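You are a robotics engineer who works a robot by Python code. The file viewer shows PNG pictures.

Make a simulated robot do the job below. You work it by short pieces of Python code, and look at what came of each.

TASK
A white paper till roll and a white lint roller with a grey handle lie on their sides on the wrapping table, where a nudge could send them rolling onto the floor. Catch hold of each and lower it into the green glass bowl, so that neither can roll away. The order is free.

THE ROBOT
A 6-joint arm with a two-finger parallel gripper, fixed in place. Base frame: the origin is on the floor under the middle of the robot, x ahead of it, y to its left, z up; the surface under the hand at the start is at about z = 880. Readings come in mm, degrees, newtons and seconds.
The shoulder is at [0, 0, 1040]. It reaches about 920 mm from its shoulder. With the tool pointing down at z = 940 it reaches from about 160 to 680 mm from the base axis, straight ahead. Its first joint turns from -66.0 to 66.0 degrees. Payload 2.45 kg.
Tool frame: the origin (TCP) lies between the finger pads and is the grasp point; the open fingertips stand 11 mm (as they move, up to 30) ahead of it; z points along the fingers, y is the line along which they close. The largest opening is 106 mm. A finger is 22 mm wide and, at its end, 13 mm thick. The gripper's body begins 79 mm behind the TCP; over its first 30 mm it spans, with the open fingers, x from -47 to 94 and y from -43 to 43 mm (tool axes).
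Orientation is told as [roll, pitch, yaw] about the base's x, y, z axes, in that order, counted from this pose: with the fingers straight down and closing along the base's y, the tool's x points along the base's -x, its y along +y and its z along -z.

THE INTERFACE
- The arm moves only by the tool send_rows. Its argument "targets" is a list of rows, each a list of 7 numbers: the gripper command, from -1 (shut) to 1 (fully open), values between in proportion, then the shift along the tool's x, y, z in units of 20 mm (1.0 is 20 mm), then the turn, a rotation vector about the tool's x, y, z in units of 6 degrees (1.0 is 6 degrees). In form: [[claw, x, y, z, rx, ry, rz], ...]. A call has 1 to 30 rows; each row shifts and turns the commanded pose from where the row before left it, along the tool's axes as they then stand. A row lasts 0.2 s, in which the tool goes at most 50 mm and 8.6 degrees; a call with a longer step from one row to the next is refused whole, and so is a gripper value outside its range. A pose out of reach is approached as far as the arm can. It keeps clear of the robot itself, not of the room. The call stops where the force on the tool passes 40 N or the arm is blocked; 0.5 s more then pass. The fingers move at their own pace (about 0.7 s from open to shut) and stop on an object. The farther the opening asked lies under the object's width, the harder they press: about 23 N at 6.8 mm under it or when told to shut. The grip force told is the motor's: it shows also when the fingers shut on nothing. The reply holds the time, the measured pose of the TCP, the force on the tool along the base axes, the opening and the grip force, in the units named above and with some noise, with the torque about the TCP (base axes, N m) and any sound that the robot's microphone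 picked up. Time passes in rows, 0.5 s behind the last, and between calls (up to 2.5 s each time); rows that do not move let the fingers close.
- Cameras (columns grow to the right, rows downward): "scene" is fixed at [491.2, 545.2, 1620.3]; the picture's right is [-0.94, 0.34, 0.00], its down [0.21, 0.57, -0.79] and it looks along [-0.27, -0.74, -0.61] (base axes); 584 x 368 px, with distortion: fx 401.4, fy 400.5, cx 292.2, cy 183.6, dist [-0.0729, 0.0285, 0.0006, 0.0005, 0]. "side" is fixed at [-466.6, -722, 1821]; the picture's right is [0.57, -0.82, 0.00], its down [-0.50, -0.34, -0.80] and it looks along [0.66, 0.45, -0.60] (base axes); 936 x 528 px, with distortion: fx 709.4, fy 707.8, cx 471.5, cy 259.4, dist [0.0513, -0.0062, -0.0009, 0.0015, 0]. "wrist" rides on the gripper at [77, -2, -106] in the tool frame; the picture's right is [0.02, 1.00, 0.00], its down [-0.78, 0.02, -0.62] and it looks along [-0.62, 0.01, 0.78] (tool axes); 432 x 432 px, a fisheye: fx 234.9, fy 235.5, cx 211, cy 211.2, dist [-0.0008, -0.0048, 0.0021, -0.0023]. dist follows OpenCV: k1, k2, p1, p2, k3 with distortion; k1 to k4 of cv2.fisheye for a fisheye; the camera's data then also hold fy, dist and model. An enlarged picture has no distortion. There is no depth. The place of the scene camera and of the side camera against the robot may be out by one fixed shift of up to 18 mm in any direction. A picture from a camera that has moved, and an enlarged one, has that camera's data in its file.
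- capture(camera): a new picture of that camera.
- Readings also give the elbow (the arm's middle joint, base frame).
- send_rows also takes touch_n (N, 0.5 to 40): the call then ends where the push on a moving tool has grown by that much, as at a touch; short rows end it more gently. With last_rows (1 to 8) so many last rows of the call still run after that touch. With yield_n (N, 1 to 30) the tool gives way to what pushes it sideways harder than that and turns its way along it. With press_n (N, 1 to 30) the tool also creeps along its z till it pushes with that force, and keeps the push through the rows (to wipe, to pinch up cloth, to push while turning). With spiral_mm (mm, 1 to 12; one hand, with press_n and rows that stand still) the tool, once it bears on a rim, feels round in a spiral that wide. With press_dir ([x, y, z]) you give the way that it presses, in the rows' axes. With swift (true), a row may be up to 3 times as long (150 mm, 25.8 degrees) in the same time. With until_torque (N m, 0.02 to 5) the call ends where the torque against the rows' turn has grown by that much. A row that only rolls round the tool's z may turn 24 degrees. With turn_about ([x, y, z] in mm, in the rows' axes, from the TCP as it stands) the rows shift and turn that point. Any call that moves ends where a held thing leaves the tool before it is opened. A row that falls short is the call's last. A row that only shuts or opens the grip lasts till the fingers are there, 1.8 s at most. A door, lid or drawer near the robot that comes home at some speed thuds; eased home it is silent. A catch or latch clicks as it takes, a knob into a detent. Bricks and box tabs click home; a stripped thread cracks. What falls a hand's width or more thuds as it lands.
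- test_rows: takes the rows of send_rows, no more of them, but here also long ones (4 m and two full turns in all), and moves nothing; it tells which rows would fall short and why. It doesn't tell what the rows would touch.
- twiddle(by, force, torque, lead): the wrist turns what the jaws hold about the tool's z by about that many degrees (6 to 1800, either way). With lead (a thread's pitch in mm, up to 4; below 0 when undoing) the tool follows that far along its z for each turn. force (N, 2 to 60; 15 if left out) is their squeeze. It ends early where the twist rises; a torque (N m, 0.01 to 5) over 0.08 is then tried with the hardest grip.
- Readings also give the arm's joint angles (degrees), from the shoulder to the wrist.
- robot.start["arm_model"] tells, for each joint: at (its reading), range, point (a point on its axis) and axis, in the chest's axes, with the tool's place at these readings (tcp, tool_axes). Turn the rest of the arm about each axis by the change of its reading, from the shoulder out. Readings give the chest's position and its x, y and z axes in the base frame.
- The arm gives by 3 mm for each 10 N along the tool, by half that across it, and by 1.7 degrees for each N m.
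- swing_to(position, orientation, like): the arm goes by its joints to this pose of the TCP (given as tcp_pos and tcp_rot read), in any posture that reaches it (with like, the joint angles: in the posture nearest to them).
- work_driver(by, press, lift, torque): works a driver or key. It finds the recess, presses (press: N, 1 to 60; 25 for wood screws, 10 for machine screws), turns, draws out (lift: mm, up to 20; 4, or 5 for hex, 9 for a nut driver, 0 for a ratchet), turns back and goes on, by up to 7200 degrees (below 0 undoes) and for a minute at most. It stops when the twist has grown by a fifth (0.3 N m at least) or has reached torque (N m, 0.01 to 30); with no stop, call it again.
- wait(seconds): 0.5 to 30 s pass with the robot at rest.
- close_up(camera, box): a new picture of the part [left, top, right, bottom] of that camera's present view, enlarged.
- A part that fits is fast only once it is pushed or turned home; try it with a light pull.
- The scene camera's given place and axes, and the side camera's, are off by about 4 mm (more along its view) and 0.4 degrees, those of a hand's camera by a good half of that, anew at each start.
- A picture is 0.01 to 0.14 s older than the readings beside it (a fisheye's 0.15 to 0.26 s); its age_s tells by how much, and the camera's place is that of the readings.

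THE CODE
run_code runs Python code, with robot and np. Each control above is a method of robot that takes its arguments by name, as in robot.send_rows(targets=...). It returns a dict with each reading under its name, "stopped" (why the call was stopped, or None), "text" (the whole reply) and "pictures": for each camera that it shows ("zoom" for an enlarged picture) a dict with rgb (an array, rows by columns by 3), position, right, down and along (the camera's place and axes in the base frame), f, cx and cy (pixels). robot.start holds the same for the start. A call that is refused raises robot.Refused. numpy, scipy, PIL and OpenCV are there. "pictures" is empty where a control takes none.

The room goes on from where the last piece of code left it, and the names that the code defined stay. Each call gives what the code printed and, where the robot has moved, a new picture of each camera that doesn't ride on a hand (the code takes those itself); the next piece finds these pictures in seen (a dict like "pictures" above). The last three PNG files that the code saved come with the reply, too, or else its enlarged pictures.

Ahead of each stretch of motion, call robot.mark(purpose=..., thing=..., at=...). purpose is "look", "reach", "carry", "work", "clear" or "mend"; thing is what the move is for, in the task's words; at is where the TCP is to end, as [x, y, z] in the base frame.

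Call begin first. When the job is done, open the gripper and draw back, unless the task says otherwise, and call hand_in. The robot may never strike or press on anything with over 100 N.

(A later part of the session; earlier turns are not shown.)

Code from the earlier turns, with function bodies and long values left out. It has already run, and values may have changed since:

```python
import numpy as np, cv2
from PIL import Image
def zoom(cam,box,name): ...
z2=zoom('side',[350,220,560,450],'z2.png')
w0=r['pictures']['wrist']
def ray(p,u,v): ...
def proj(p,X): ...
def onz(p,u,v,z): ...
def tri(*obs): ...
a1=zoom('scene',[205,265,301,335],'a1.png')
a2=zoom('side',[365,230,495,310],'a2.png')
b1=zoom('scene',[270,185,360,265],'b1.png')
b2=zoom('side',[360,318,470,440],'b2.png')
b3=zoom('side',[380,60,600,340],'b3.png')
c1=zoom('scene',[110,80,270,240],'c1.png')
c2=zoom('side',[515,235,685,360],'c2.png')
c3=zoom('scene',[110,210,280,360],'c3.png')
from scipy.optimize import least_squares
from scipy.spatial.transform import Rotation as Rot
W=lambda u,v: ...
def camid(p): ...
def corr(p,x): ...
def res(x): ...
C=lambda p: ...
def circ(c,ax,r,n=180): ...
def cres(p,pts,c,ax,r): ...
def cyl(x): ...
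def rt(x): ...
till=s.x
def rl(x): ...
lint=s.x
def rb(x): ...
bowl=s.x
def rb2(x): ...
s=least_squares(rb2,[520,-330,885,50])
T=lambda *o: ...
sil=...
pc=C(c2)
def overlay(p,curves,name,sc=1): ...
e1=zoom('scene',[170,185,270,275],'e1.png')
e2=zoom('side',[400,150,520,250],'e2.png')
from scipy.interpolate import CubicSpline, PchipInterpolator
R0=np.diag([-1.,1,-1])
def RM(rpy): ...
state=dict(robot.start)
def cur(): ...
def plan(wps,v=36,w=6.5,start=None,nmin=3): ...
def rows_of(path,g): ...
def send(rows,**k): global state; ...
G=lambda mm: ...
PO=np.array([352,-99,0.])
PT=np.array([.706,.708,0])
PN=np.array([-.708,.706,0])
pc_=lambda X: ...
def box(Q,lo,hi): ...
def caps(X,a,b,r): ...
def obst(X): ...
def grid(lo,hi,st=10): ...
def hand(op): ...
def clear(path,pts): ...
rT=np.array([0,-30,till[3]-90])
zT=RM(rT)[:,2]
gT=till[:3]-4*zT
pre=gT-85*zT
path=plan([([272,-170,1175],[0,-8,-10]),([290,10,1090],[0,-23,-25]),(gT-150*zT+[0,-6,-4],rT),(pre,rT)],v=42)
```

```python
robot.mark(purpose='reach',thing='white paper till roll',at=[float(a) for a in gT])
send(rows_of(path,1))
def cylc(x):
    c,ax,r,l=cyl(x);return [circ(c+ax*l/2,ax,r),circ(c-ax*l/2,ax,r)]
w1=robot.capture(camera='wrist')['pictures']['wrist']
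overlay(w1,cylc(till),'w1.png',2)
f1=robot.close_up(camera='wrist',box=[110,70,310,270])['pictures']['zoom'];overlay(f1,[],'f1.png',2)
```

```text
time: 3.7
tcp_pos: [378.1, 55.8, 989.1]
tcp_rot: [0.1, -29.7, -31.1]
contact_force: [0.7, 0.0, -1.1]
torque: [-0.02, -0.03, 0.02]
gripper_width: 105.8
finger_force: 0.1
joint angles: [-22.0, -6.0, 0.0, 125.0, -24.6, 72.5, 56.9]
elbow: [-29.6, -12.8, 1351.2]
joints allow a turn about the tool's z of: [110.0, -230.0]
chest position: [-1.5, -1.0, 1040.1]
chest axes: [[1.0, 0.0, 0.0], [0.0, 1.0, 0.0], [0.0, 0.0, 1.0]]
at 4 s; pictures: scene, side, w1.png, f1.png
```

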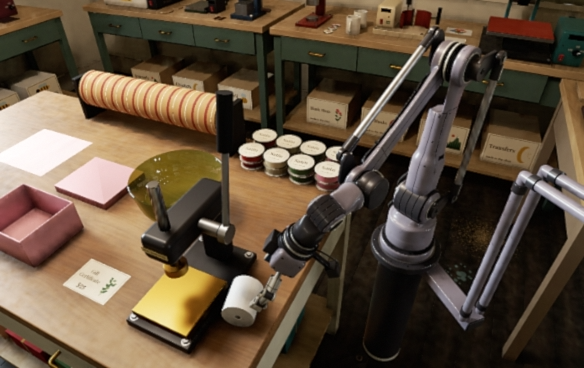

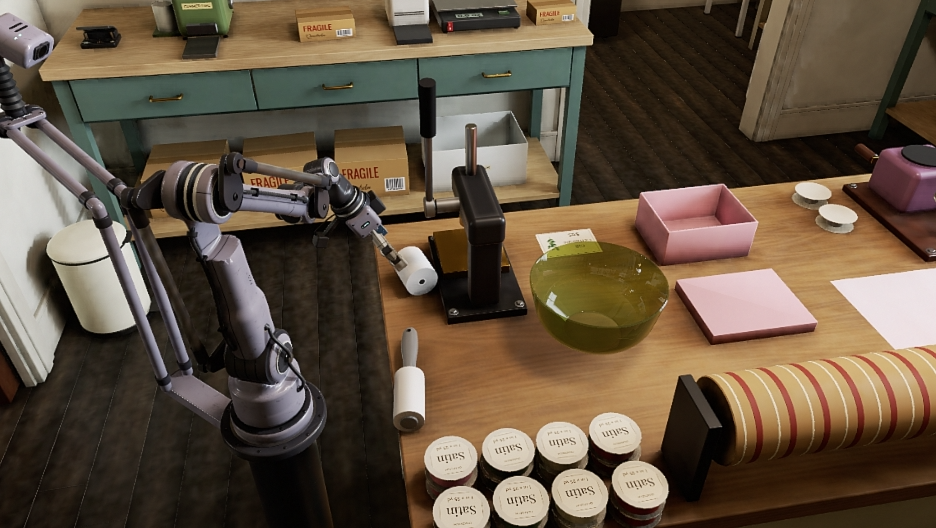

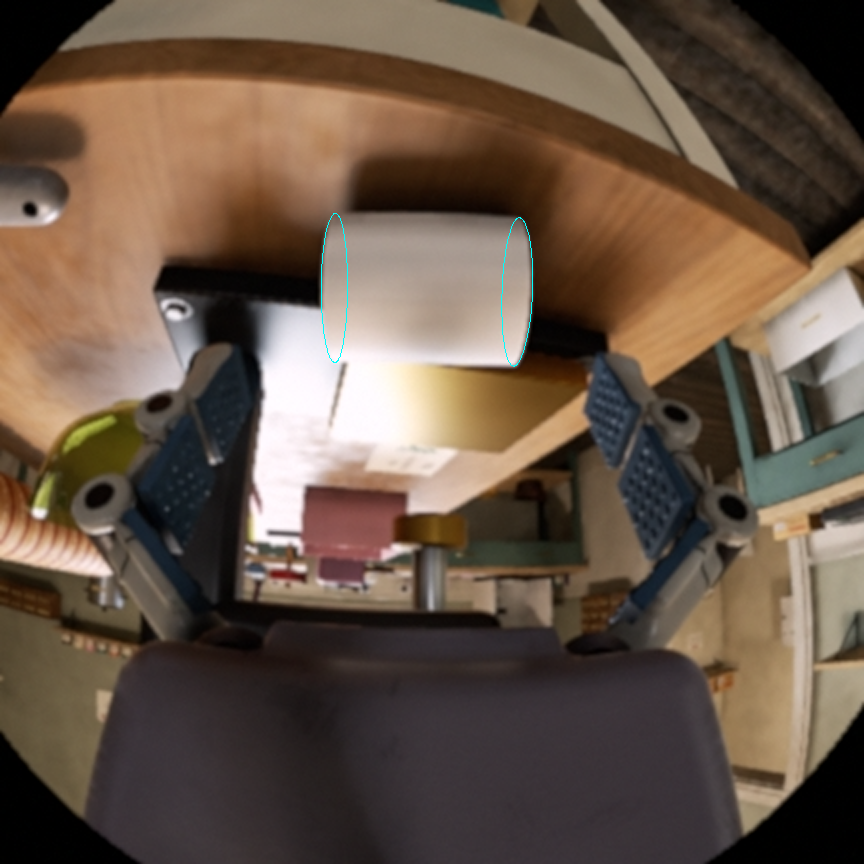

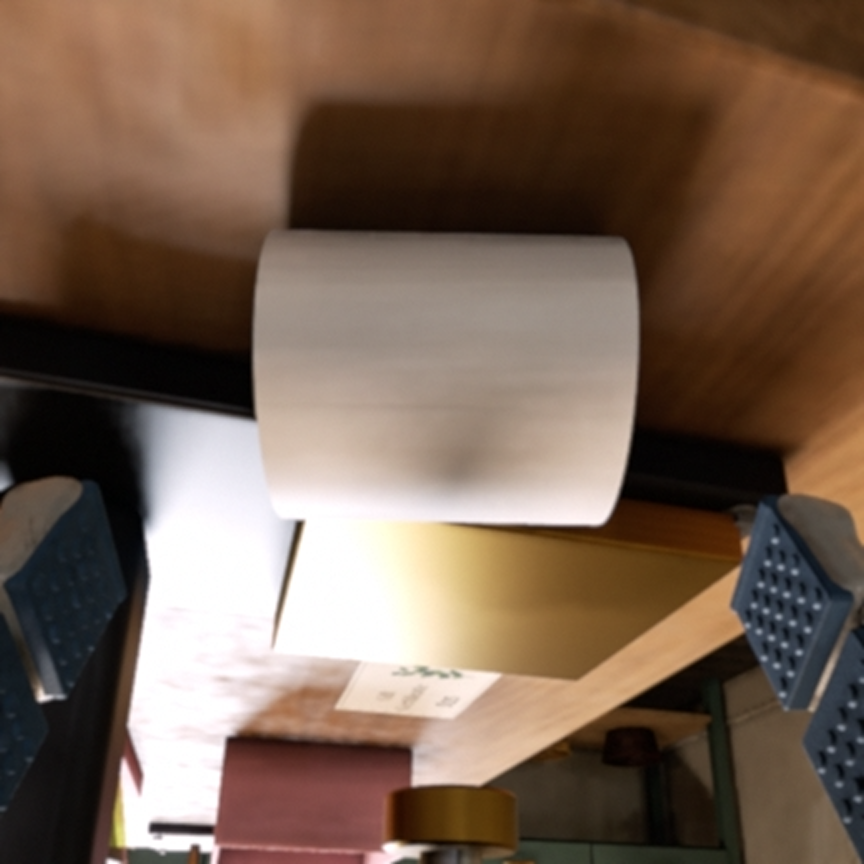

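```python
p_now,r_now=cur()
path=plan([(gT,rT)],v=24,start=((p_now+pre)/2,(r_now+rT)/2))
send(rows_of(path,1)+[[1,0,0,0,0,0,0],[G(68),0,0,0,0,0,0],[G(68),0,0,0,0,0,0]])
print(gT)
w2=robot.capture(camera='wrist')['pictures']['wrist'];overlay(w2,cylc(till),'w2.png',2)
g1=zoom('side',[365,220,495,310],'g1.png')
g2=zoom('side',[515,235,685,360],'g2.png')
```

```text
time: 6.2
tcp_pos: [416.9, 34.7, 916.9]
tcp_rot: [0.2, -29.7, -31.1]
contact_force: [0.0, 0.0, -0.6]
mean force: [-0.13, -0.21, 0.15]
torque: [0.0, 0.05, 0.0]
gripper_width: 80.0
finger_force: 22.6
joint angles: [-15.9, 11.8, 0.0, 143.9, -22.7, 70.0, 51.1]
elbow: [59.0, 17.8, 1344.1]
joints allow a turn about the tool's z of: [120.0, -220.0]
chest position: [-1.5, -1.0, 1040.1]
chest axes: [[1.0, 0.0, 0.0], [0.0, 1.0, 0.0], [0.0, 0.0, 1.0]]
[417.07  34.1  915.75]
g1.png (526, 936, 3) {'position': array([-466.6, -722. , 1821. ]), 'right': array([ 0.57, -0.82,  0.  ]), 'down': array([-0.5 , -0.34, -0.8 ]), 'along': array([ 0.66,  0.45, -0.6 ]), 'f': 4137.4, 'cx': 709.8, 'cy': 230.1, 'age_s': 0.047}
g2.png (526, 936, 3) {'position': array([-466.6, -722. , 1821. ]), 'right': array([ 0.57, -0.82,  0.  ]), 'down': array([-0.5 , -0.34, -0.8 ]), 'along': array([ 0.66,  0.45, -0.6 ]), 'f': 2979.3, 'cx': -68.8, 'cy': 102.7, 'age_s': 0.047}
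at 6 s; pictures: scene, side, w2.png, g1.png, g2.png
```

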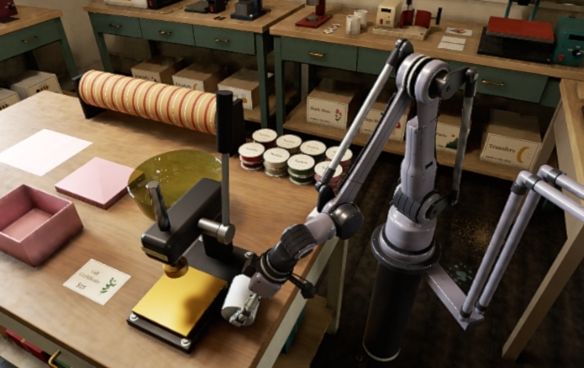

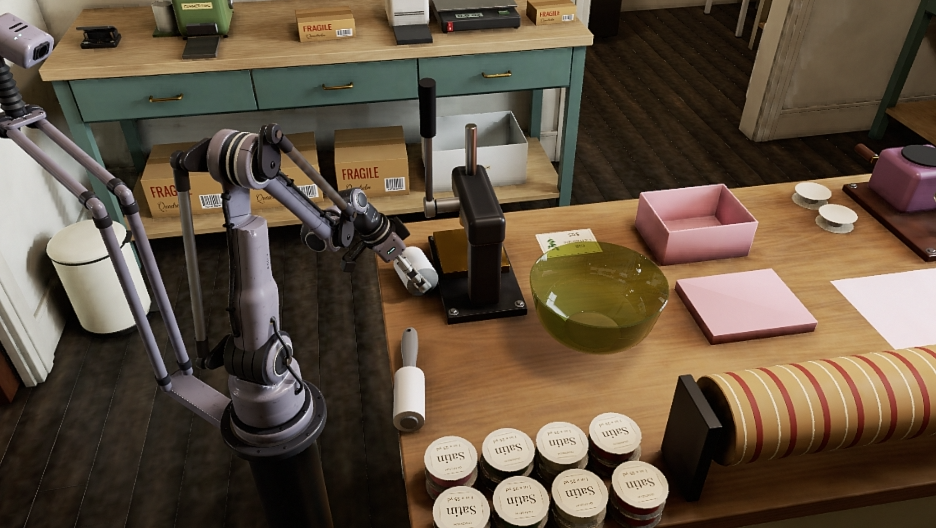

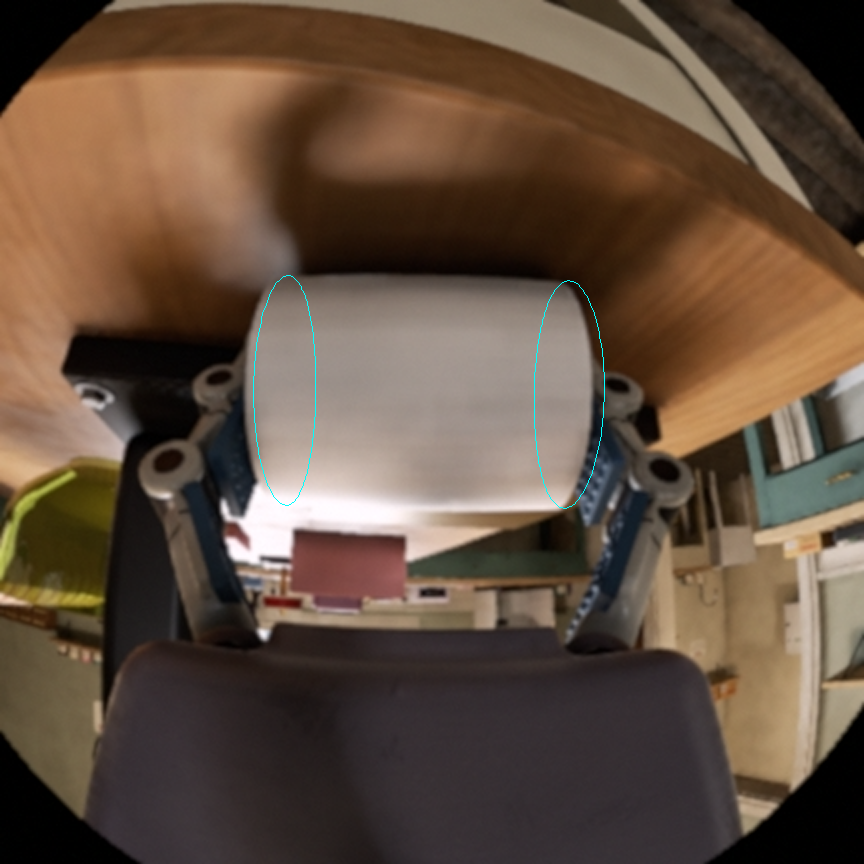

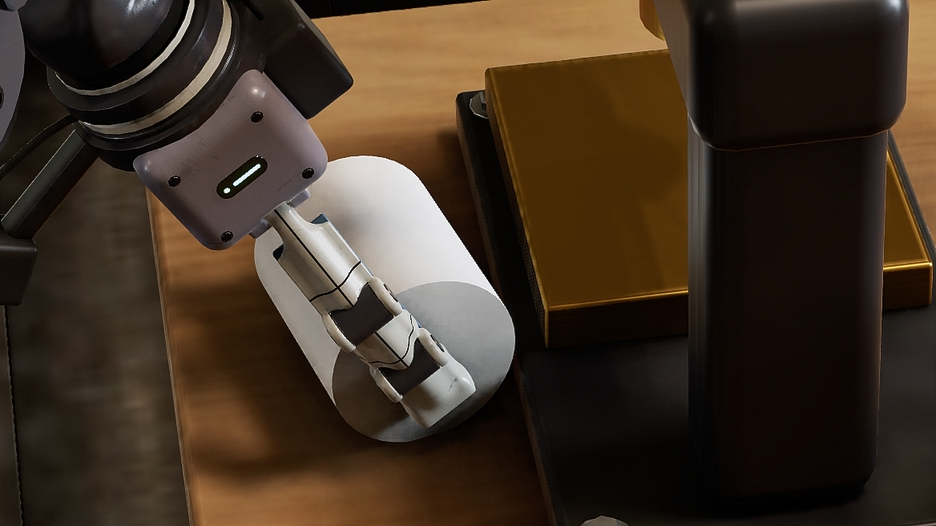

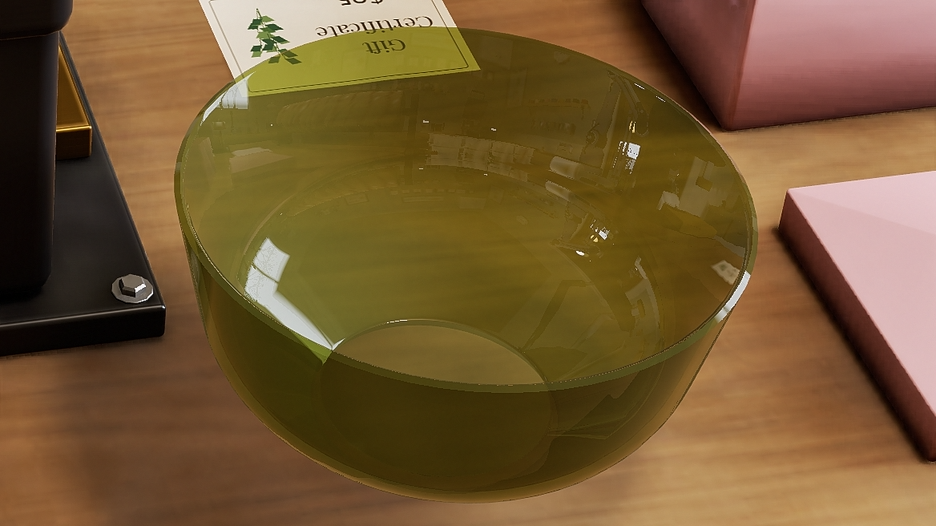

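```python
for z in (879,885,890):
    s=least_squares(lambda x:cres(C(c2),[(420,320),(335,350),(510,345),(549,410),(321,385)],np.array([x[0],x[1],z]),np.array([0,0,1.]),x[2]),[490,-337,50]);print(z,s.x)
tillpts=np.vstack([circ([0,y,5],[0,1,0],34,24) for y in(-40,-20,0,20,40)])
rB=np.array([0,0,-31.]);tB=np.array([bowl[0]+22,bowl[1]-14,945])
path=plan([(gT-70*zT,rT),([325,15,1052],[0,-27,-31]),([300,-130,1090],[0,-18,-31]),([385,-285,1100],[0,-8,-31]),([492,-344,1068],[0,-1,-31]),([tB[0]-1,tB[1],1000],rB),(tB,rB)],v=36)
print(len(path),clear(path[2:],np.vstack([hand(80),tillpts])))
for p,r in path:print(p,r)
print(robot.test_rows(targets=rows_of(path,G(68)))['text'])
```

```text
879 [ 499.72 -333.19   52.02]
885 [ 493.55 -335.64   51.69]
890 [ 488.42 -337.68   51.41]
24 {'table': (27, 21), 'base': (38, 0), 'gold': (36, 0), 'col': (42, 10), 'head': (42, 10), 'hub': (35, 0), 'lever': (45, 0), 'ram': (113, 0), 'rim': (37, 21)}
[416.9  34.7 916.9] [  0.2 -29.7 -31.1]
[412.26  38.91 927.38] [  0.15 -29.83 -31.06]
[402.55  46.44 948.25] [  0.06 -29.97 -30.99]
[385.37  52.21 979.02] [  0.   -30.   -30.95]
[ 363.96   47.64 1008.31] [  0.   -29.4  -30.96]
[ 341.47   33.22 1034.37] [  0.   -28.16 -30.99]
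[ 321.91   10.39 1055.25] [  0.   -26.75 -31.  ]
[ 308.11  -19.22 1069.93] [  0.   -24.95 -31.  ]
[ 300.07  -53.59 1079.59] [  0.   -22.73 -31.  ]
[ 297.42  -90.62 1085.72] [  0.   -20.35 -31.  ]
[ 299.77 -128.2  1089.83] [  0.  -18.1 -31. ]
[ 306.81 -164.47 1093.17] [  0.   -16.03 -31.  ]
[ 318.68 -198.73 1095.95] [  0.   -13.99 -31.  ]
[ 335.64 -230.61 1098.08] [  0.   -11.97 -31.  ]
[ 357.94 -259.71 1099.46] [  0.    -9.96 -31.  ]
[ 385.84 -285.66 1100.  ] [  0.    -7.94 -31.  ]
[ 418.63 -308.04 1098.95] [  0.    -5.68 -31.  ]
[ 452.06 -326.21 1093.18] [  0.    -3.34 -31.  ]
[ 481.04 -339.5  1079.01] [  0.    -1.52 -31.  ]
[ 500.72 -347.32 1053.02] [  0.    -0.62 -31.  ]
[ 510.42 -350.5  1017.63] [  0.    -0.08 -31.  ]
[ 513.55 -351.22  980.59] [  0.   0. -31.]
[ 513.67 -351.13  956.78] [  0.   0. -31.]
[ 513.49 -351.02  945.  ] [  0.   0. -31.]
every row is in reach
at 6 s; pictures: scene, side
```

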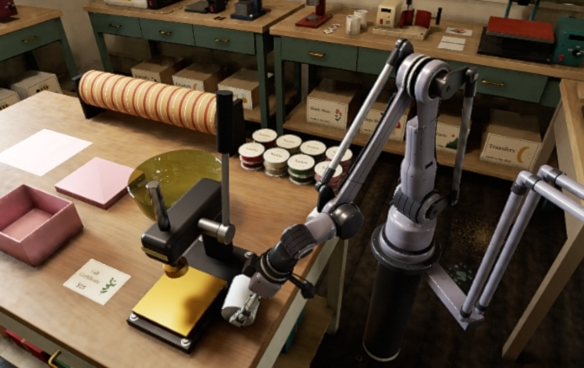

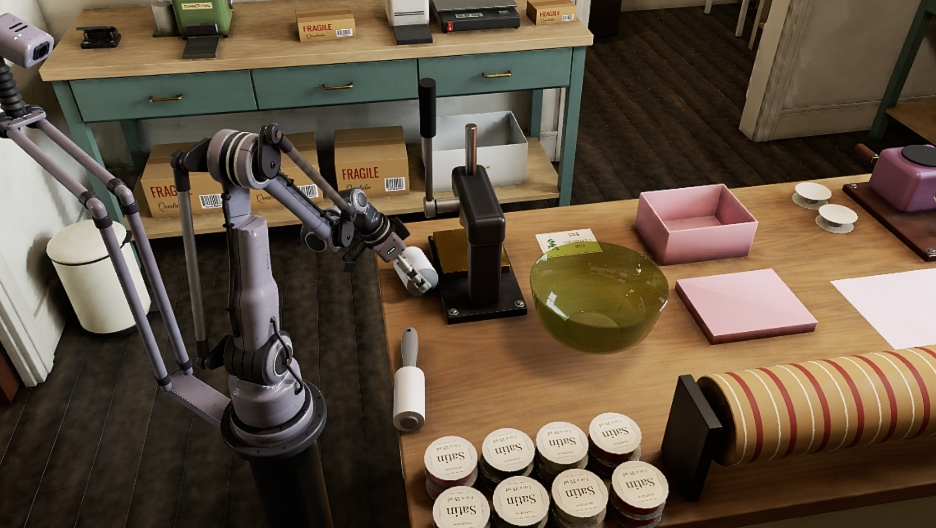

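```python
robot.mark(purpose='carry',thing='white paper till roll',at=[float(tB[0]),float(tB[1]),924.])
send(rows_of(path,G(68)))
if state['stopped'] is None and state['gripper_width']>75:
    send([[G(68),0,0,.25,0,0,0]]*3+[[G(68),0,0,.12,0,0,0]]*5,touch_n=2.5)
w3=robot.capture(camera='wrist')['pictures']['wrist'];overlay(w3,[circ(bowl[:3],[0,0,1],bowl[3]),circ([bowl[0],bowl[1],886],[0,0,1],52)],'w3.png',2)
g2=zoom('side',[500,215,700,360],'g2.png')
```

```text
time: 11.3
tcp_pos: [515.3, -352.7, 946.5]
tcp_rot: [-0.5, -0.5, -30.8]
contact_force: [-0.4, 0.4, -0.6]
torque: [0.02, 0.04, 0.02]
gripper_width: 80.0
finger_force: 23.2
joint angles: [34.3, 50.5, 0.0, 103.2, -0.4, 89.5, -3.5]
elbow: [198.4, -133.6, 1237.4]
joints allow a turn about the tool's z of: [170.0, -160.0]
chest position: [-1.5, -1.0, 1040.1]
chest axes: [[1.0, 0.0, 0.0], [0.0, 1.0, 0.0], [0.0, 0.0, 1.0]]
time: 12.9
tcp_pos: [515.7, -350.9, 930.0]
tcp_rot: [-0.5, -0.5, -30.8]
contact_force: [-0.9, 1.4, -0.9]
torque: [-0.01, -0.01, 0.01]
gripper_width: 80.0
finger_force: 23.1
joint angles: [34.2, 51.8, 0.0, 105.7, -0.4, 89.5, -3.5]
elbow: [203.1, -139.1, 1234.1]
joints allow a turn about the tool's z of: [170.0, -160.0]
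chest position: [-1.5, -1.0, 1040.1]
chest axes: [[1.0, 0.0, 0.0], [0.0, 1.0, 0.0], [0.0, 0.0, 1.0]]
stopped in row 6: the force on the tool changed by as much as was asked; the commanded pose now lies on the row's line, as far along as the tool got
g2.png (526, 936, 3) {'position': array([-466.6, -722. , 1821. ]), 'right': array([ 0.57, -0.82,  0.  ]), 'down': array([-0.5 , -0.34, -0.8 ]), 'along': array([ 0.66,  0.45, -0.6 ]), 'f': 2567.7, 'cx': 5.6, 'cy': 160.8, 'age_s': 0.028}
at 13 s; pictures: scene, side, w3.png, g2.png
```

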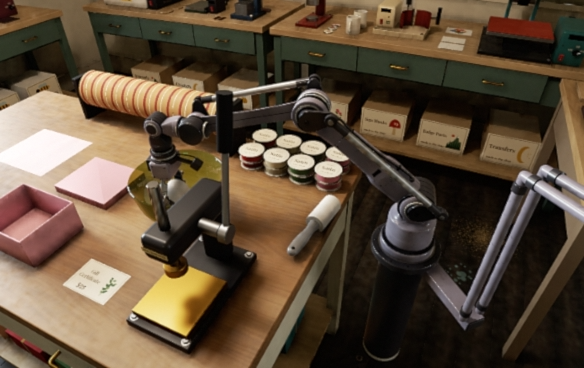

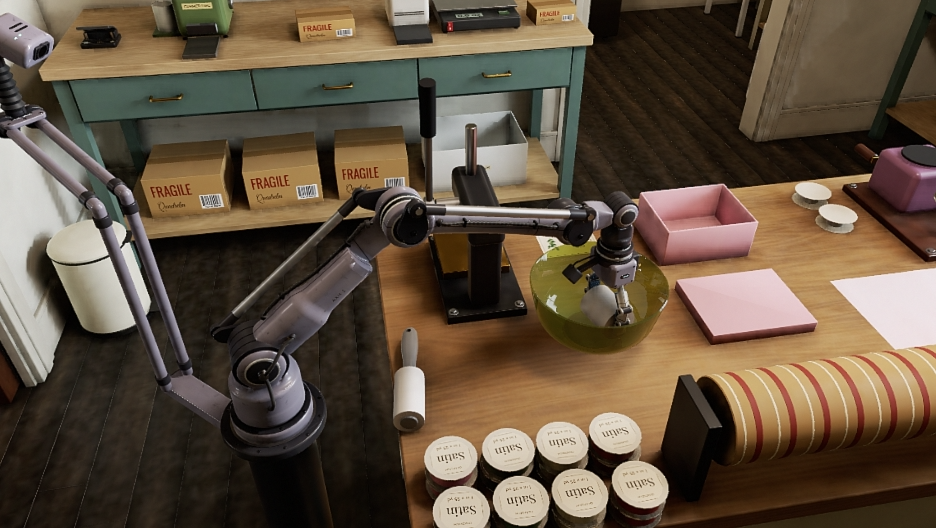

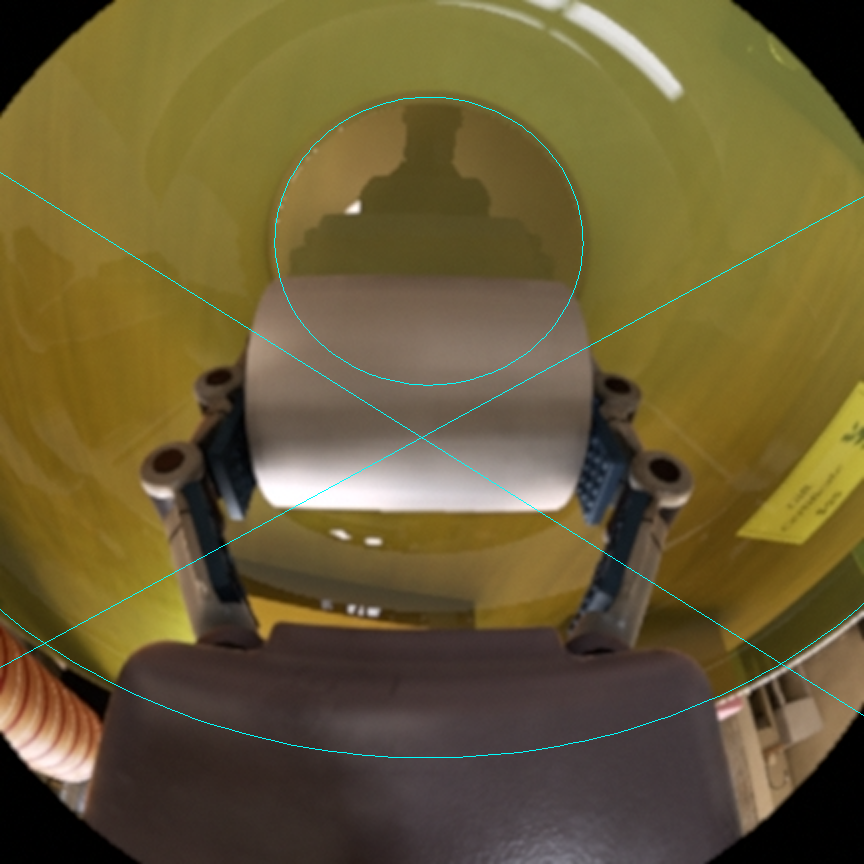

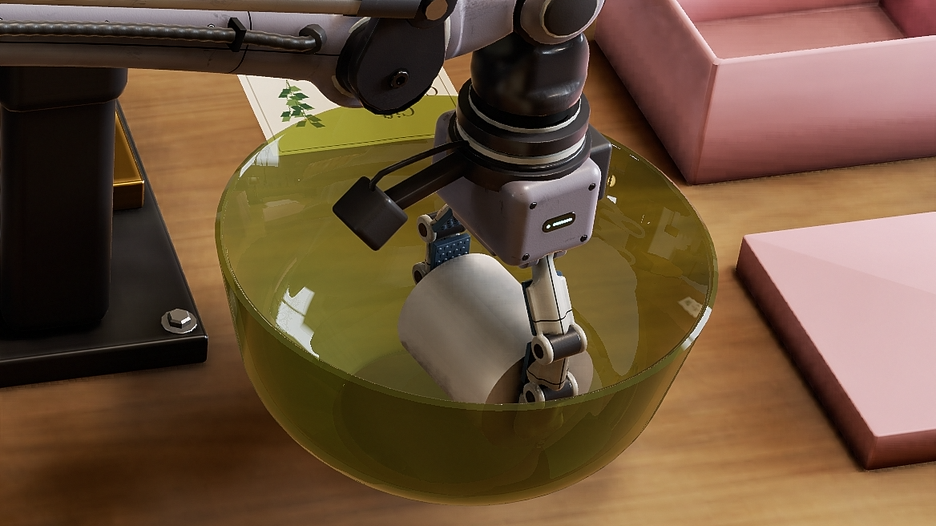

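```python
p_now,r_now=cur()
tg=np.array([509.,-345.,926.])
path=[(p_now+(tg-p_now)*k/3,r_now) for k in range(4)]+[(tg-[0,0,1.5*k],r_now) for k in range(1,6)]
send(rows_of(path,G(68)),touch_n=2.5)
r=robot.wait(seconds=0.5);print(r['text'])
```

```text
time: 14.3
tcp_pos: [508.3, -347.4, 925.8]
tcp_rot: [-0.3, -0.5, -30.7]
contact_force: [0.0, -0.1, -0.4]
torque: [0.04, -0.04, 0.01]
gripper_width: 80.0
finger_force: 22.5
joint angles: [34.2, 50.2, 0.0, 107.7, -0.3, 89.5, -3.5]
elbow: [197.5, -138.2, 1241.5]
joints allow a turn about the tool's z of: [170.0, -160.0]
chest position: [-1.5, -1.0, 1040.1]
chest axes: [[1.0, 0.0, 0.0], [0.0, 1.0, 0.0], [0.0, 0.0, 1.0]]
stopped in row 4: the force on the tool changed by as much as was asked; the commanded pose now lies on the row's line, as far along as the tool got
time: 14.9
tcp_pos: [508.7, -346.0, 925.0]
tcp_rot: [-0.3, -0.5, -30.7]
contact_force: [-0.2, 0.8, 0.0]
mean force: [0.21, -0.17, -0.08]
torque: [0.07, -0.03, 0.02]
gripper_width: 80.0
finger_force: 23.5
joint angles: [34.2, 50.0, 0.0, 107.9, -0.3, 89.5, -3.5]
elbow: [196.1, -134.8, 1241.9]
chest position: [-1.5, -1.0, 1040.1]
chest axes: [[1.0, 0.0, 0.0], [0.0, 1.0, 0.0], [0.0, 0.0, 1.0]]
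at 15 s; pictures: scene, side
```

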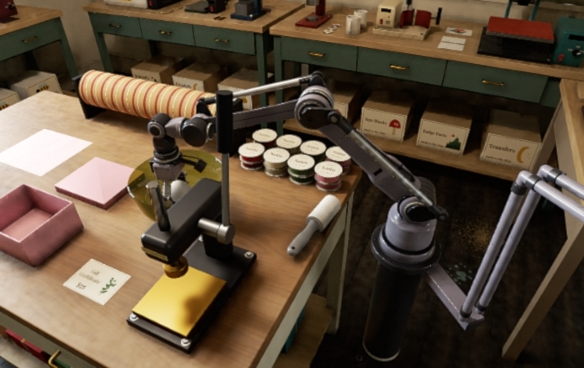

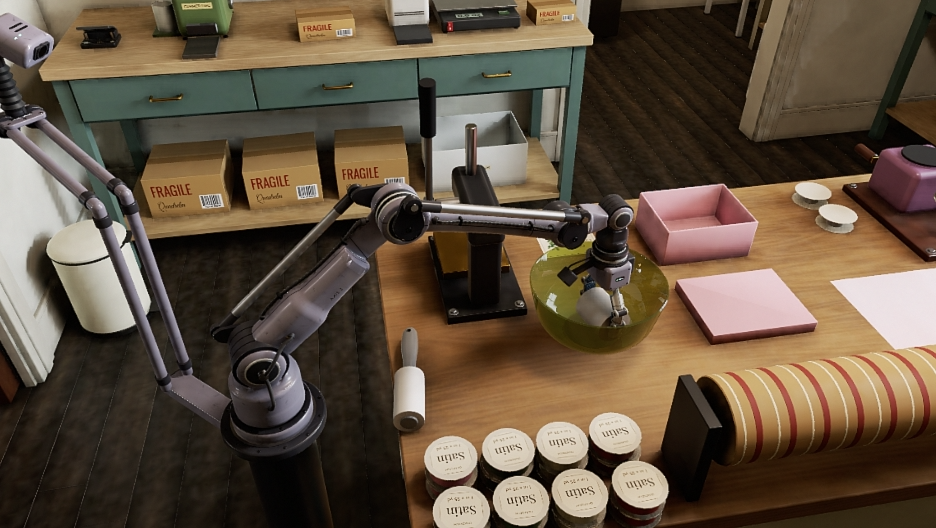

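```python
cL,aL,rLr,lL=cyl(lint)
rL=np.array([0,10,lint[3]]);zL=RM(rL)[:,2]
gL=cL+74*aL-11*zL;preL=gL-70*zL
p_now,r_now=cur()
path=plan([(p_now+[-1,0,70],[0,0,-31]),([480,-335,1052],[0,0,-27]),([385,-285,1068],[0,3,-5]),([275,-185,1050],[0,7,23]),(preL,rL)],v=38)
print(gL,preL,len(path),clear(path[:8],hand(94)),clear(path[7:],hand(80)))
for p,r in path:print(p,r)
print(robot.test_rows(targets=rows_of(path+[(gL,rL)],G(68)))['text'])
```

```text
[ 205.56 -121.21  915.46] [ 215.1  -113.67  984.39] 18 {'table': (30, 0), 'base': (101, 0), 'gold': (154, 0), 'col': (67, 7), 'head': (67, 7), 'hub': (172, 7), 'lever': (205, 7), 'ram': (215, 7), 'rim': (37, 2)} {'table': (82, 10), 'base': (128, 10), 'gold': (209, 0), 'col': (64, 1), 'head': (64, 1), 'hub': (143, 10), 'lever': (94, 6), 'ram': (208, 4), 'rim': (38, 2)}
[ 508.3 -347.4  925.8] [ -0.3  -0.5 -30.7]
[ 509.28 -347.94  937.82] [ -0.22  -0.37 -30.83]
[ 510.39 -348.63  961.88] [ -0.09  -0.15 -30.97]
[ 506.78 -347.17  998.18] [  0.     0.   -30.99]
[ 493.64 -341.22 1032.97] [  0.     0.   -29.18]
[ 473.2  -331.9  1058.12] [  0.     0.04 -25.89]
[ 448.34 -320.3  1069.36] [  0.     0.64 -20.57]
[ 420.96 -306.39 1071.14] [  0.     1.67 -13.74]
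[ 392.83 -290.06 1068.72] [ 0.    2.74 -6.79]
[ 365.61 -271.23 1066.91] [ 0.    3.61 -0.53]
[ 339.92 -250.3  1066.07] [0.   4.47 5.83]
[ 315.75 -227.94 1064.08] [ 0.    5.34 12.14]
[ 293.1  -204.81 1058.76] [ 0.    6.23 18.2 ]
[ 271.96 -181.57 1047.97] [ 0.    7.14 23.8 ]
[ 252.2  -158.69 1030.65] [ 0.    8.07 28.96]
[ 233.41 -136.11 1008.69] [ 0.    9.02 33.8 ]
[ 221.18 -121.14  992.61] [ 0.    9.67 36.85]
[ 215.1  -113.67  984.39] [ 0.   10.   38.31]
every row is in reach
at 15 s; pictures: scene, side
```

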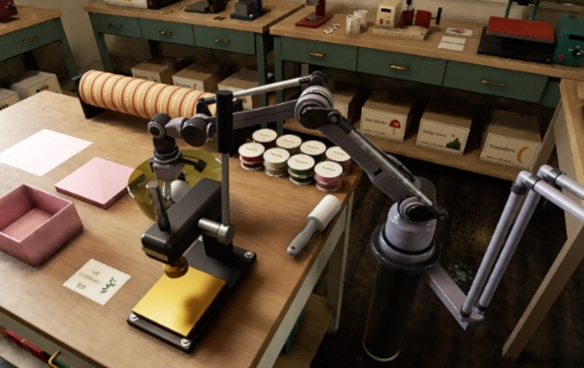

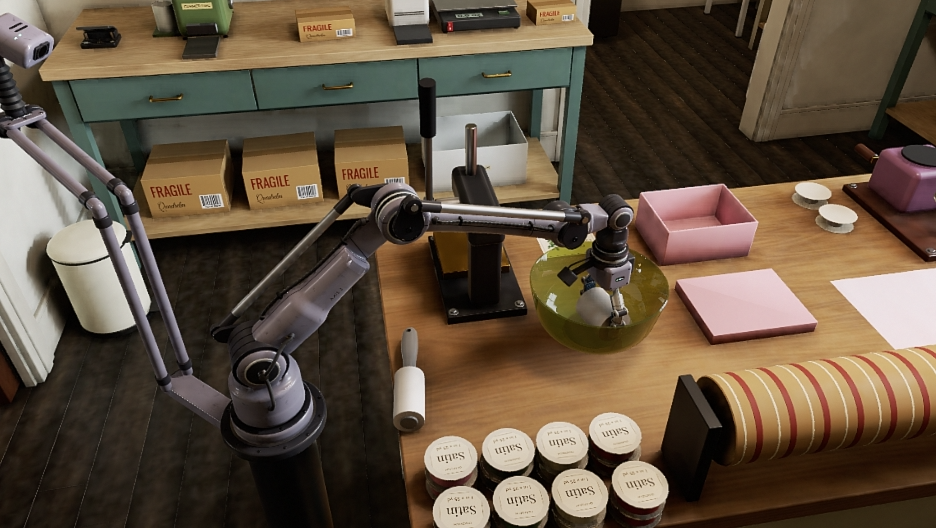

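```python
up=np.array([490.,-339,1056])
robot.mark(purpose='clear',thing='white paper till roll',at=up.tolist())
pa=plan([(p_now+[-1,0,65],[0,0,-31]),(up,[0,0,-28])],v=38)
send([[G(95),0,0,0,0,0,0]]*2+rows_of(pa,G(95)))
if state['stopped'] is None:
    robot.mark(purpose='reach',thing='white lint roller with a grey handle',at=gL.tolist())
    pb=plan([([385,-285,1068],[0,3,-5]),([275,-185,1042],[0,7,23]),(preL,rL)],v=40)
    print(clear(pb,hand(80)))
    send(rows_of(pb,np.linspace(G(95),G(56),len(pb)-1)))
w4=robot.capture(camera='wrist')['pictures']['wrist'];overlay(w4,cylc(lint)+[np.array([cL+s*aL for s in range(-50,170,10)]),np.array([cL+74*aL])],'w4.png',2)
g2=zoom('side',[515,235,685,360],'g2.png')
g3=zoom('scene',[120,140,230,225],'g3.png')
```

```text
time: 17.1
tcp_pos: [490.2, -336.7, 1056.3]
tcp_rot: [0.0, -0.1, -28.1]
contact_force: [0.9, 1.1, 0.4]
torque: [0.01, 0.04, 0.02]
gripper_width: 94.7
finger_force: 0.1
joint angles: [34.5, 41.8, 0.0, 88.0, 0.0, 90.0, -6.4]
elbow: [167.3, -117.1, 1271.2]
joints allow a turn about the tool's z of: [170.0, -160.0]
chest position: [-1.5, -1.0, 1040.1]
chest axes: [[1.0, 0.0, 0.0], [0.0, 1.0, 0.0], [0.0, 0.0, 1.0]]
{'table': (82, 13), 'base': (128, 13), 'gold': (200, 1), 'col': (64, 5), 'head': (64, 5), 'hub': (143, 13), 'lever': (97, 10), 'ram': (208, 7), 'rim': (38, 4)}
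time: 20.2
tcp_pos: [211.2, -112.7, 988.1]
tcp_rot: [0.0, 10.1, 38.4]
contact_force: [-0.6, 0.1, -0.4]
torque: [-0.03, -0.04, 0.0]
gripper_width: 55.8
finger_force: 0.0
joint angles: [20.0, -19.0, 0.0, 115.4, -8.5, 95.2, -58.8]
elbow: [-95.7, 36.2, 1331.2]
joints allow a turn about the tool's z of: [230.0, -110.0]
chest position: [-1.6, -1.0, 1040.1]
chest axes: [[1.0, 0.0, 0.0001], [0.0, 1.0, 0.0], [-0.0001, 0.0, 1.0]]
g2.png (526, 936, 3) {'position': array([-466.6, -722. , 1821. ]), 'right': array([ 0.57, -0.82,  0.  ]), 'down': array([-0.5 , -0.34, -0.8 ]), 'along': array([ 0.66,  0.45, -0.6 ]), 'f': 2979.3, 'cx': -68.8, 'cy': 102.7, 'age_s': 0.017}
g3.png (372, 584, 3) {'position': array([ 491.2,  545.2, 1620.3]), 'right': array([-0.94,  0.34,  0.  ]), 'down': array([ 0.21,  0.57, -0.79]), 'along': array([-0.27, -0.74, -0.61]), 'f': 1728.2, 'cx': 802.1, 'cy': 191.1, 'age_s': 0.041}
at 20 s; pictures: scene, side, w4.png, g2.png, g3.png
```

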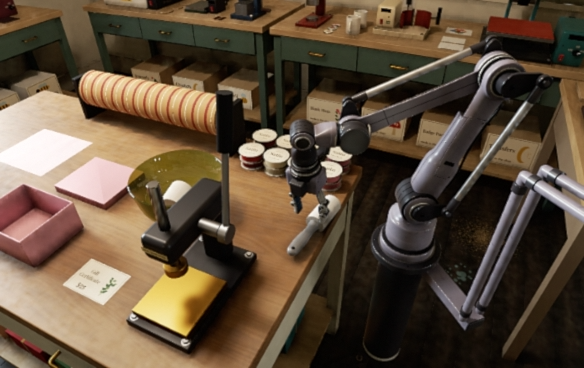

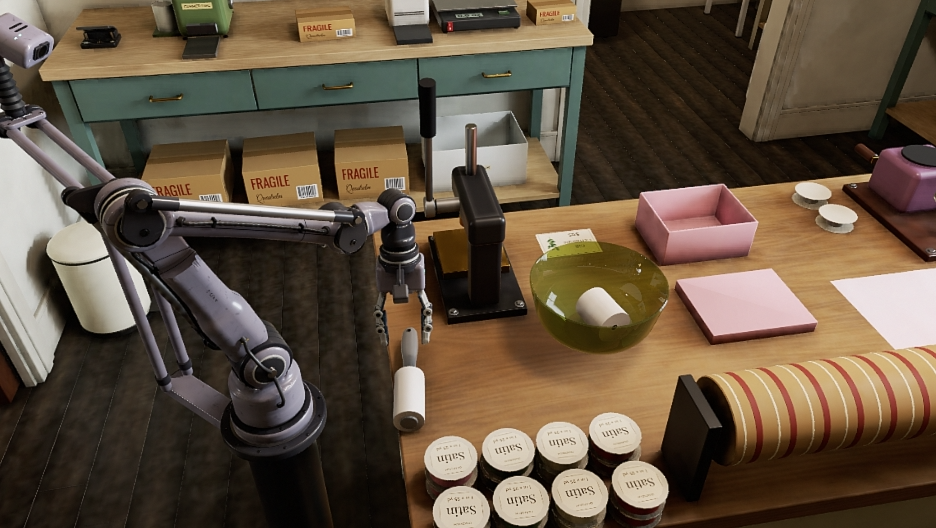

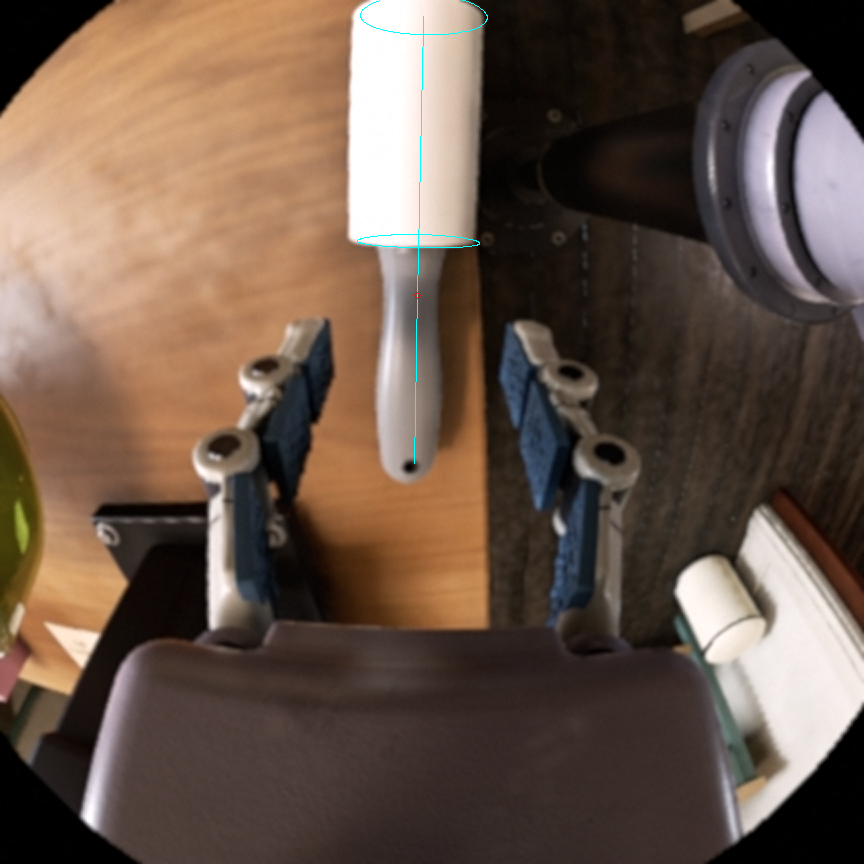

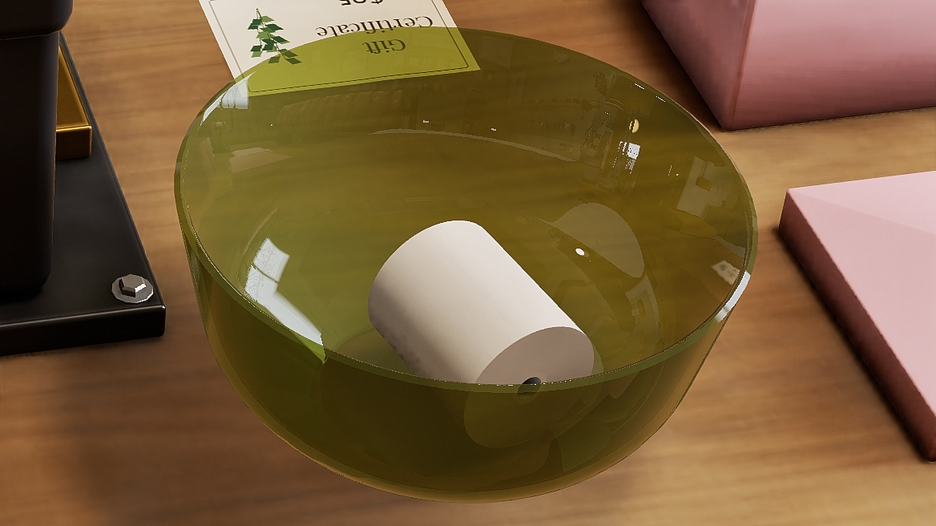

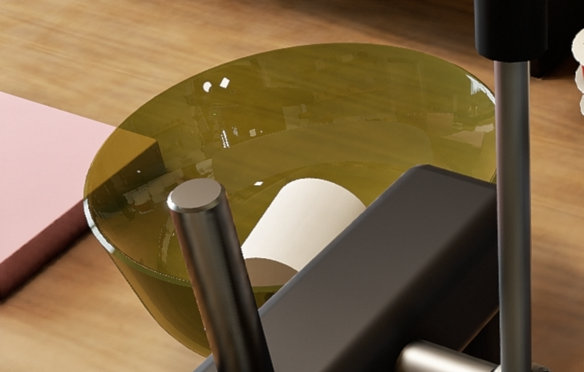

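```python
def fresh(n=3):
    rs=[robot.capture(camera='wrist') for _ in range(n)]
    return rs
rs=fresh();print(rs[0].keys());print([(r.get('tcp_pos'),r['pictures']['wrist']['position']) for r in rs])
H=lambda u,v:((u+.5)/2-.5,(v+.5)/2-.5)
nL=np.array([-aL[1],aL[0],0])
for uv in[(412,247),(410,300),(408,400),(406,480),(416,100),(348,240),(476,240),(383,300),(438,300),(375,400),(441,400)]:
    X=onz(w4,*H(*uv),904.6);print(uv,round((X-cL)@aL,1),round((X-cL)@nL,1))
def rt2(x):
    c,ax,r,l=cyl(np.r_[x,till[4:]]);A=c+ax*l/2;B=c-ax*l/2
    o=cres(C(g2),[(368,305),(400,247),(455,220),(478,224)],A,ax,r)
    o+=cres(C(g2),[(555,326),(593,357),(500,352),(464,415),(505,447)],B,ax,r)
    o+=list((proj(C(g2),B)[0]-[530,386])/2.2)
    o+=cres(C(g3),[(310,178),(345,188),(290,182)],B,ax,r)+cres(C(g3),[(260,258),(295,269)],A,ax,r)
    return o
s=least_squares(rt2,[508,-346,920,59]);print(s.x,s.fun);till2=np.r_[s.x,till[4:]]
```

```text
dict_keys(['stopped', 'text', 'taken', 'pictures'])
[(None, array([ 167.4, -150.5, 1105.5])), (None, array([ 167.4, -150.5, 1105.5])), (None, array([ 167.4, -150.5, 1105.5]))]
(412, 247) 52.9 -2.5
(410, 300) 76.3 -3.0
(408, 400) 124.7 -3.4
(406, 480) 171.0 -4.1
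(416, 100) -10.6 -2.1
(348, 240) 49.8 -29.6
(476, 240) 49.0 24.4
(383, 300) 76.5 -14.8
(438, 300) 76.0 9.2
(375, 400) 125.0 -19.1
(441, 400) 124.3 12.3
[ 506.86 -347.44  919.09   59.3 ] [-0.04 -0.69 -0.03  0.13  0.2  -0.47  0.36  0.1   0.31 -0.35  0.57 -0.11
  0.23  0.14 -0.48  0.23]
at 20 s; pictures: none, as the robot has not moved
```

```python
from scipy.optimize import minimize
prof=np.array([(0,886),(48,886),(80,906),(96,922),(107,942),(113,965),(120,1004),(125,1004),(200,950)],float)
def bowl_d(X):
    q=np.c_[np.linalg.norm(X[:,:2]-bowl[:2],axis=1),X[:,2]];ds=[]
    for a,b in zip(prof[:-1],prof[1:]):
        t=np.clip((q-a)@(b-a)/((b-a)@(b-a)),0,1);ds.append(np.linalg.norm(q-a-np.outer(t,b-a),axis=1))
    return np.min(ds,0)*np.sign(q[:,1]-np.interp(q[:,0],*prof.T))
def till_d(X):
    c,ax,r,l=cyl(till2);s=(X-c)@ax;rr=np.linalg.norm(X-c-np.outer(s,ax),axis=1)
    q=np.c_[np.abs(s)-l/2,rr-r];return np.linalg.norm(np.maximum(q,0),axis=1)+np.minimum(q.max(1),0)
secs=[(-54,13)]+[(s,25.6) for s in np.linspace(-50,50,9)]+[(62,12.5),(76,12),(100,14),(125,15.5),(145,15),(160,13),(167,9),(171,3)]
LP=np.vstack([circ([s,0,0],[1,0,0],r,37)[:-1] for s,r in secs])
def lpose(x): return Rot.from_euler('yz',[-x[4],x[3]],degrees=True)
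def lw(x,P=LP): return lpose(x).apply(P)+x[:3]
def con(x):
    X=lw(x);return np.r_[bowl_d(X).reshape(len(secs),-1).min(1),till_d(X).reshape(len(secs),-1).min(1)]
for yaw in (20,30,38,45,52,60):
  for pit in (None,15,22):
    cs=[dict(type='ineq',fun=con),dict(type='eq',fun=lambda x:x[3]-yaw)]
    if pit: cs.append(dict(type='eq',fun=lambda x:x[4]-pit))
    o=minimize(lambda x:lw(x,[25,0,0])[2],[450,-350,975,yaw,pit or 20],constraints=cs,method='SLSQP',options=dict(maxiter=200))
    tip=lw(o.x,[171,0,0]);print(yaw,pit,o.x,round(o.fun,1),'tip r,z',round(np.linalg.norm(tip[:2]-bowl[:2])),round(tip[2]),np.where(con(o.x)<.5)[0],round(con(o.x).min(),1))
```

```text
20 None [ 456.21 -312.34  945.93   20.     26.27] 957.0 tip r,z 133 1022 [ 1 14 26 27] -0.0
20 15 [ 450.   -350.    969.47   20.     15.  ] 975.9 tip r,z 122 1014 [16] 0.0
20 22 [ 447.67 -326.5   949.95   20.     22.  ] 959.3 tip r,z 123 1014 [ 1 15 16 27] -0.0
30 None [ 453.71 -321.78  944.66   30.     25.3 ] 955.3 tip r,z 133 1018 [ 1 14 15 26 27] -0.0
30 15 [ 450.   -350.    969.47   30.     15.  ] 975.9 tip r,z 123 1014 [16] 0.0
30 22 [ 446.97 -339.27  949.79   30.     22.  ] 959.2 tip r,z 121 1014 [ 1 16 26 27] -0.0
38 None [ 449.92 -338.77  946.71   38.     24.96] 957.3 tip r,z 124 1019 [ 1 15 24 25] -0.0
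38 15 [ 450.   -350.    969.47   38.     15.  ] 975.9 tip r,z 125 1014 [15 16] 0.0
38 22 [ 447.66 -345.25  949.79   38.     22.  ] 959.2 tip r,z 121 1014 [ 1 16 24 25 26] -0.0
45 None [ 452.93 -332.7   943.65   45.     25.65] 954.5 tip r,z 133 1018 [ 1 14 15 23 24] -0.0
45 15 [ 450.   -350.    975.15   45.     15.  ] 981.6 tip r,z 128 1019 [15] 0.0
45 22 [ 447.97 -347.53  949.79   45.     22.  ] 959.2 tip r,z 123 1014 [ 1 16 23 24] -0.0
52 None [ 450.17 -336.93  944.96   52.     25.19] 955.6 tip r,z 133 1018 [ 1 14 15 22] -0.0
52 15 [ 450.   -350.    975.15   52.     15.  ] 981.6 tip r,z 132 1019 [15] 0.0
52 22 [ 449.51 -349.71  956.12   52.     22.  ] 965.5 tip r,z 125 1020 [15 22] -0.0
60 None [ 447.47 -338.27  946.49   60.     27.97] 958.2 tip r,z 133 1027 [ 1 14 21] 0.0
60 15 [ 464.71 -352.97  970.42   60.     15.  ] 976.9 tip r,z 139 1015 [14 15 22] -0.0
60 22 [ 449.09 -344.79  953.13   60.     22.  ] 962.5 tip r,z 135 1017 [14 15 22] -0.0
at 20 s; pictures: none, as the robot has not moved
```

```python
for yaw in (0,15,25,35,45):
  for pit in (8,12,16,19,22):
    best=None
    for lat in (0,8,16):
      for al in (-56,-48):
        a=np.radians(yaw);x0=np.r_[bowl[:2]+al*np.array([np.cos(a),np.sin(a)])+lat*np.array([-np.sin(a),np.cos(a)]),975-pit]
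        o=minimize(lambda x:x[2],x0,constraints=[dict(type='ineq',fun=lambda x:con(np.r_[x,yaw,pit]))],method='SLSQP')
        x=np.r_[o.x,yaw,pit]
        if con(x).min()>-.2 and (best is None or x[2]<best[2]):best=x
    if best is None: print(yaw,pit,None);continue
    tip=lw(best,[171,0,0]);print(best,'com',round(lw(best,[25,0,0])[2],1),'tip r,z',round(np.linalg.norm(tip[:2]-bowl[:2])),round(tip[2]),np.where(con(best)<.5)[0])
```

```text
[ 437.7  -327.24  963.15    0.      8.  ] com 966.6 tip r,z 116 987 [ 0  1 17 27]
[ 440.59 -322.35  960.05    0.     12.  ] com 965.2 tip r,z 117 996 [ 1 17 27]
[ 444.11 -317.5   957.05    0.     16.  ] com 963.9 tip r,z 119 1004 [ 1 17 27]
[ 447.37 -313.61  954.87    0.     19.  ] com 963.0 tip r,z 120 1011 [ 1 16 27]
[ 452.97 -307.44  953.08    0.     22.  ] com 962.4 tip r,z 124 1017 [ 1 15 27]
[ 437.02 -341.54  963.13   15.      8.  ] com 966.6 tip r,z 116 987 [ 0  1 17 27]
[ 438.84 -337.07  959.41   15.     12.  ] com 964.6 tip r,z 117 995 [ 1 17 27]
[ 441.18 -332.15  955.66   15.     16.  ] com 962.6 tip r,z 118 1003 [ 1 17 27]
[ 443.95 -328.62  953.39   15.     19.  ] com 961.5 tip r,z 120 1009 [ 1 16 27]
[ 448.25 -321.61  950.7    15.     22.  ] com 960.1 tip r,z 124 1015 [ 1 15 27]
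[ 438.53 -350.72  963.23   25.      8.  ] com 966.7 tip r,z 116 987 [ 0  1 17 27]
[ 439.8  -346.52  959.21   25.     12.  ] com 964.4 tip r,z 117 995 [ 1 17 27]
[ 441.61 -341.88  955.18   25.     16.  ] com 962.1 tip r,z 118 1002 [ 1 17 27]
[ 444.06 -338.4   952.64   25.     19.  ] com 960.8 tip r,z 120 1008 [ 1 16 27]
[ 446.96 -333.33  949.79   25.     22.  ] com 959.2 tip r,z 122 1014 [ 1 16 26 27]
[ 441.56 -359.51  963.34   35.      8.  ] com 966.8 tip r,z 116 987 [ 0  1 17 27]
[ 442.37 -355.55  959.07   35.     12.  ] com 964.3 tip r,z 117 995 [ 1 17 27]
[ 443.8  -351.18  954.85   35.     16.  ] com 961.7 tip r,z 118 1002 [ 1 17 26 27]
[ 445.68 -347.38  952.2    35.     19.  ] com 960.3 tip r,z 120 1008 [ 1 16 25 26 27]
[ 447.2  -341.89  949.79   35.     22.  ] com 959.2 tip r,z 121 1014 [ 1 16]
[ 446.09 -367.7   963.43   45.      8.  ] com 966.9 tip r,z 116 987 [ 0  1 17 26 27]
[ 446.04 -363.5   959.31   45.     12.  ] com 964.5 tip r,z 117 995 [ 1 17 24 25 26]
[ 445.92 -358.35  955.34   45.     16.  ] com 962.2 tip r,z 118 1002 [ 1 17 24 25]
[ 446.62 -353.91  953.1    45.     19.  ] com 961.2 tip r,z 120 1009 [ 1 16 23 24]
[ 447.74 -346.8   949.79   45.     22.  ] com 959.2 tip r,z 123 1014 [ 1 15 16 23]
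at 20 s; pictures: none, as the robot has not moved
```

```python
cL2=cL-2.4*nL
rL=np.array([0,10,38.0]);zL=RM(rL)[:,2]
gL=cL2+73*aL-14*zL
robot.mark(purpose='reach',thing='white lint roller with a grey handle',at=gL.tolist())
path=plan([(gL,rL)],v=22)
send(rows_of(path,np.linspace(G(56),G(46),len(path)-1))+[[G(g),0,0,0,0,0,0] for g in (36,24,10,10)])
print(gL)
w5=robot.capture(camera='wrist')['pictures']['wrist'];overlay(w5,cylc(np.r_[cL2,lint[3:]]),'w5.png',2)
h1=zoom('scene',[265,170,365,270],'h1.png')
h2=zoom('side',[350,300,470,440],'h2.png')
```

```text
time: 23.0
tcp_pos: [209.8, -124.8, 918.5]
tcp_rot: [0.2, 10.0, 37.9]
contact_force: [-0.4, -0.4, -0.4]
mean force: [-0.15, 0.07, 0.08]
torque: [-0.01, 0.02, 0.02]
gripper_width: 25.1
finger_force: 22.5
joint angles: [22.8, -6.7, 0.0, 136.8, -8.7, 94.9, -61.1]
elbow: [-34.4, 15.8, 1348.2]
joints allow a turn about the tool's z of: [230.0, -110.0]
chest position: [-1.5, -1.0, 1040.1]
chest axes: [[1.0, 0.0, 0.0], [0.0, 1.0, 0.0], [0.0, 0.0, 1.0]]
[ 206.68 -123.4   918.41]
h1.png (372, 584, 3) {'position': array([ 491.2,  545.2, 1620.3]), 'right': array([-0.94,  0.34,  0.  ]), 'down': array([ 0.21,  0.57, -0.79]), 'along': array([-0.27, -0.74, -0.61]), 'f': 1483.3, 'cx': 207.0, 'cy': 50.4, 'age_s': 0.049}
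h2.png (526, 936, 3) {'position': array([-466.6, -722. , 1821. ]), 'right': array([ 0.57, -0.82,  0.  ]), 'down': array([-0.5 , -0.34, -0.8 ]), 'along': array([ 0.66,  0.45, -0.6 ]), 'f': 2667.0, 'cx': 698.9, 'cy': -153.1, 'age_s': 0.026}
at 23 s; pictures: scene, side, w5.png, h1.png, h2.png
```

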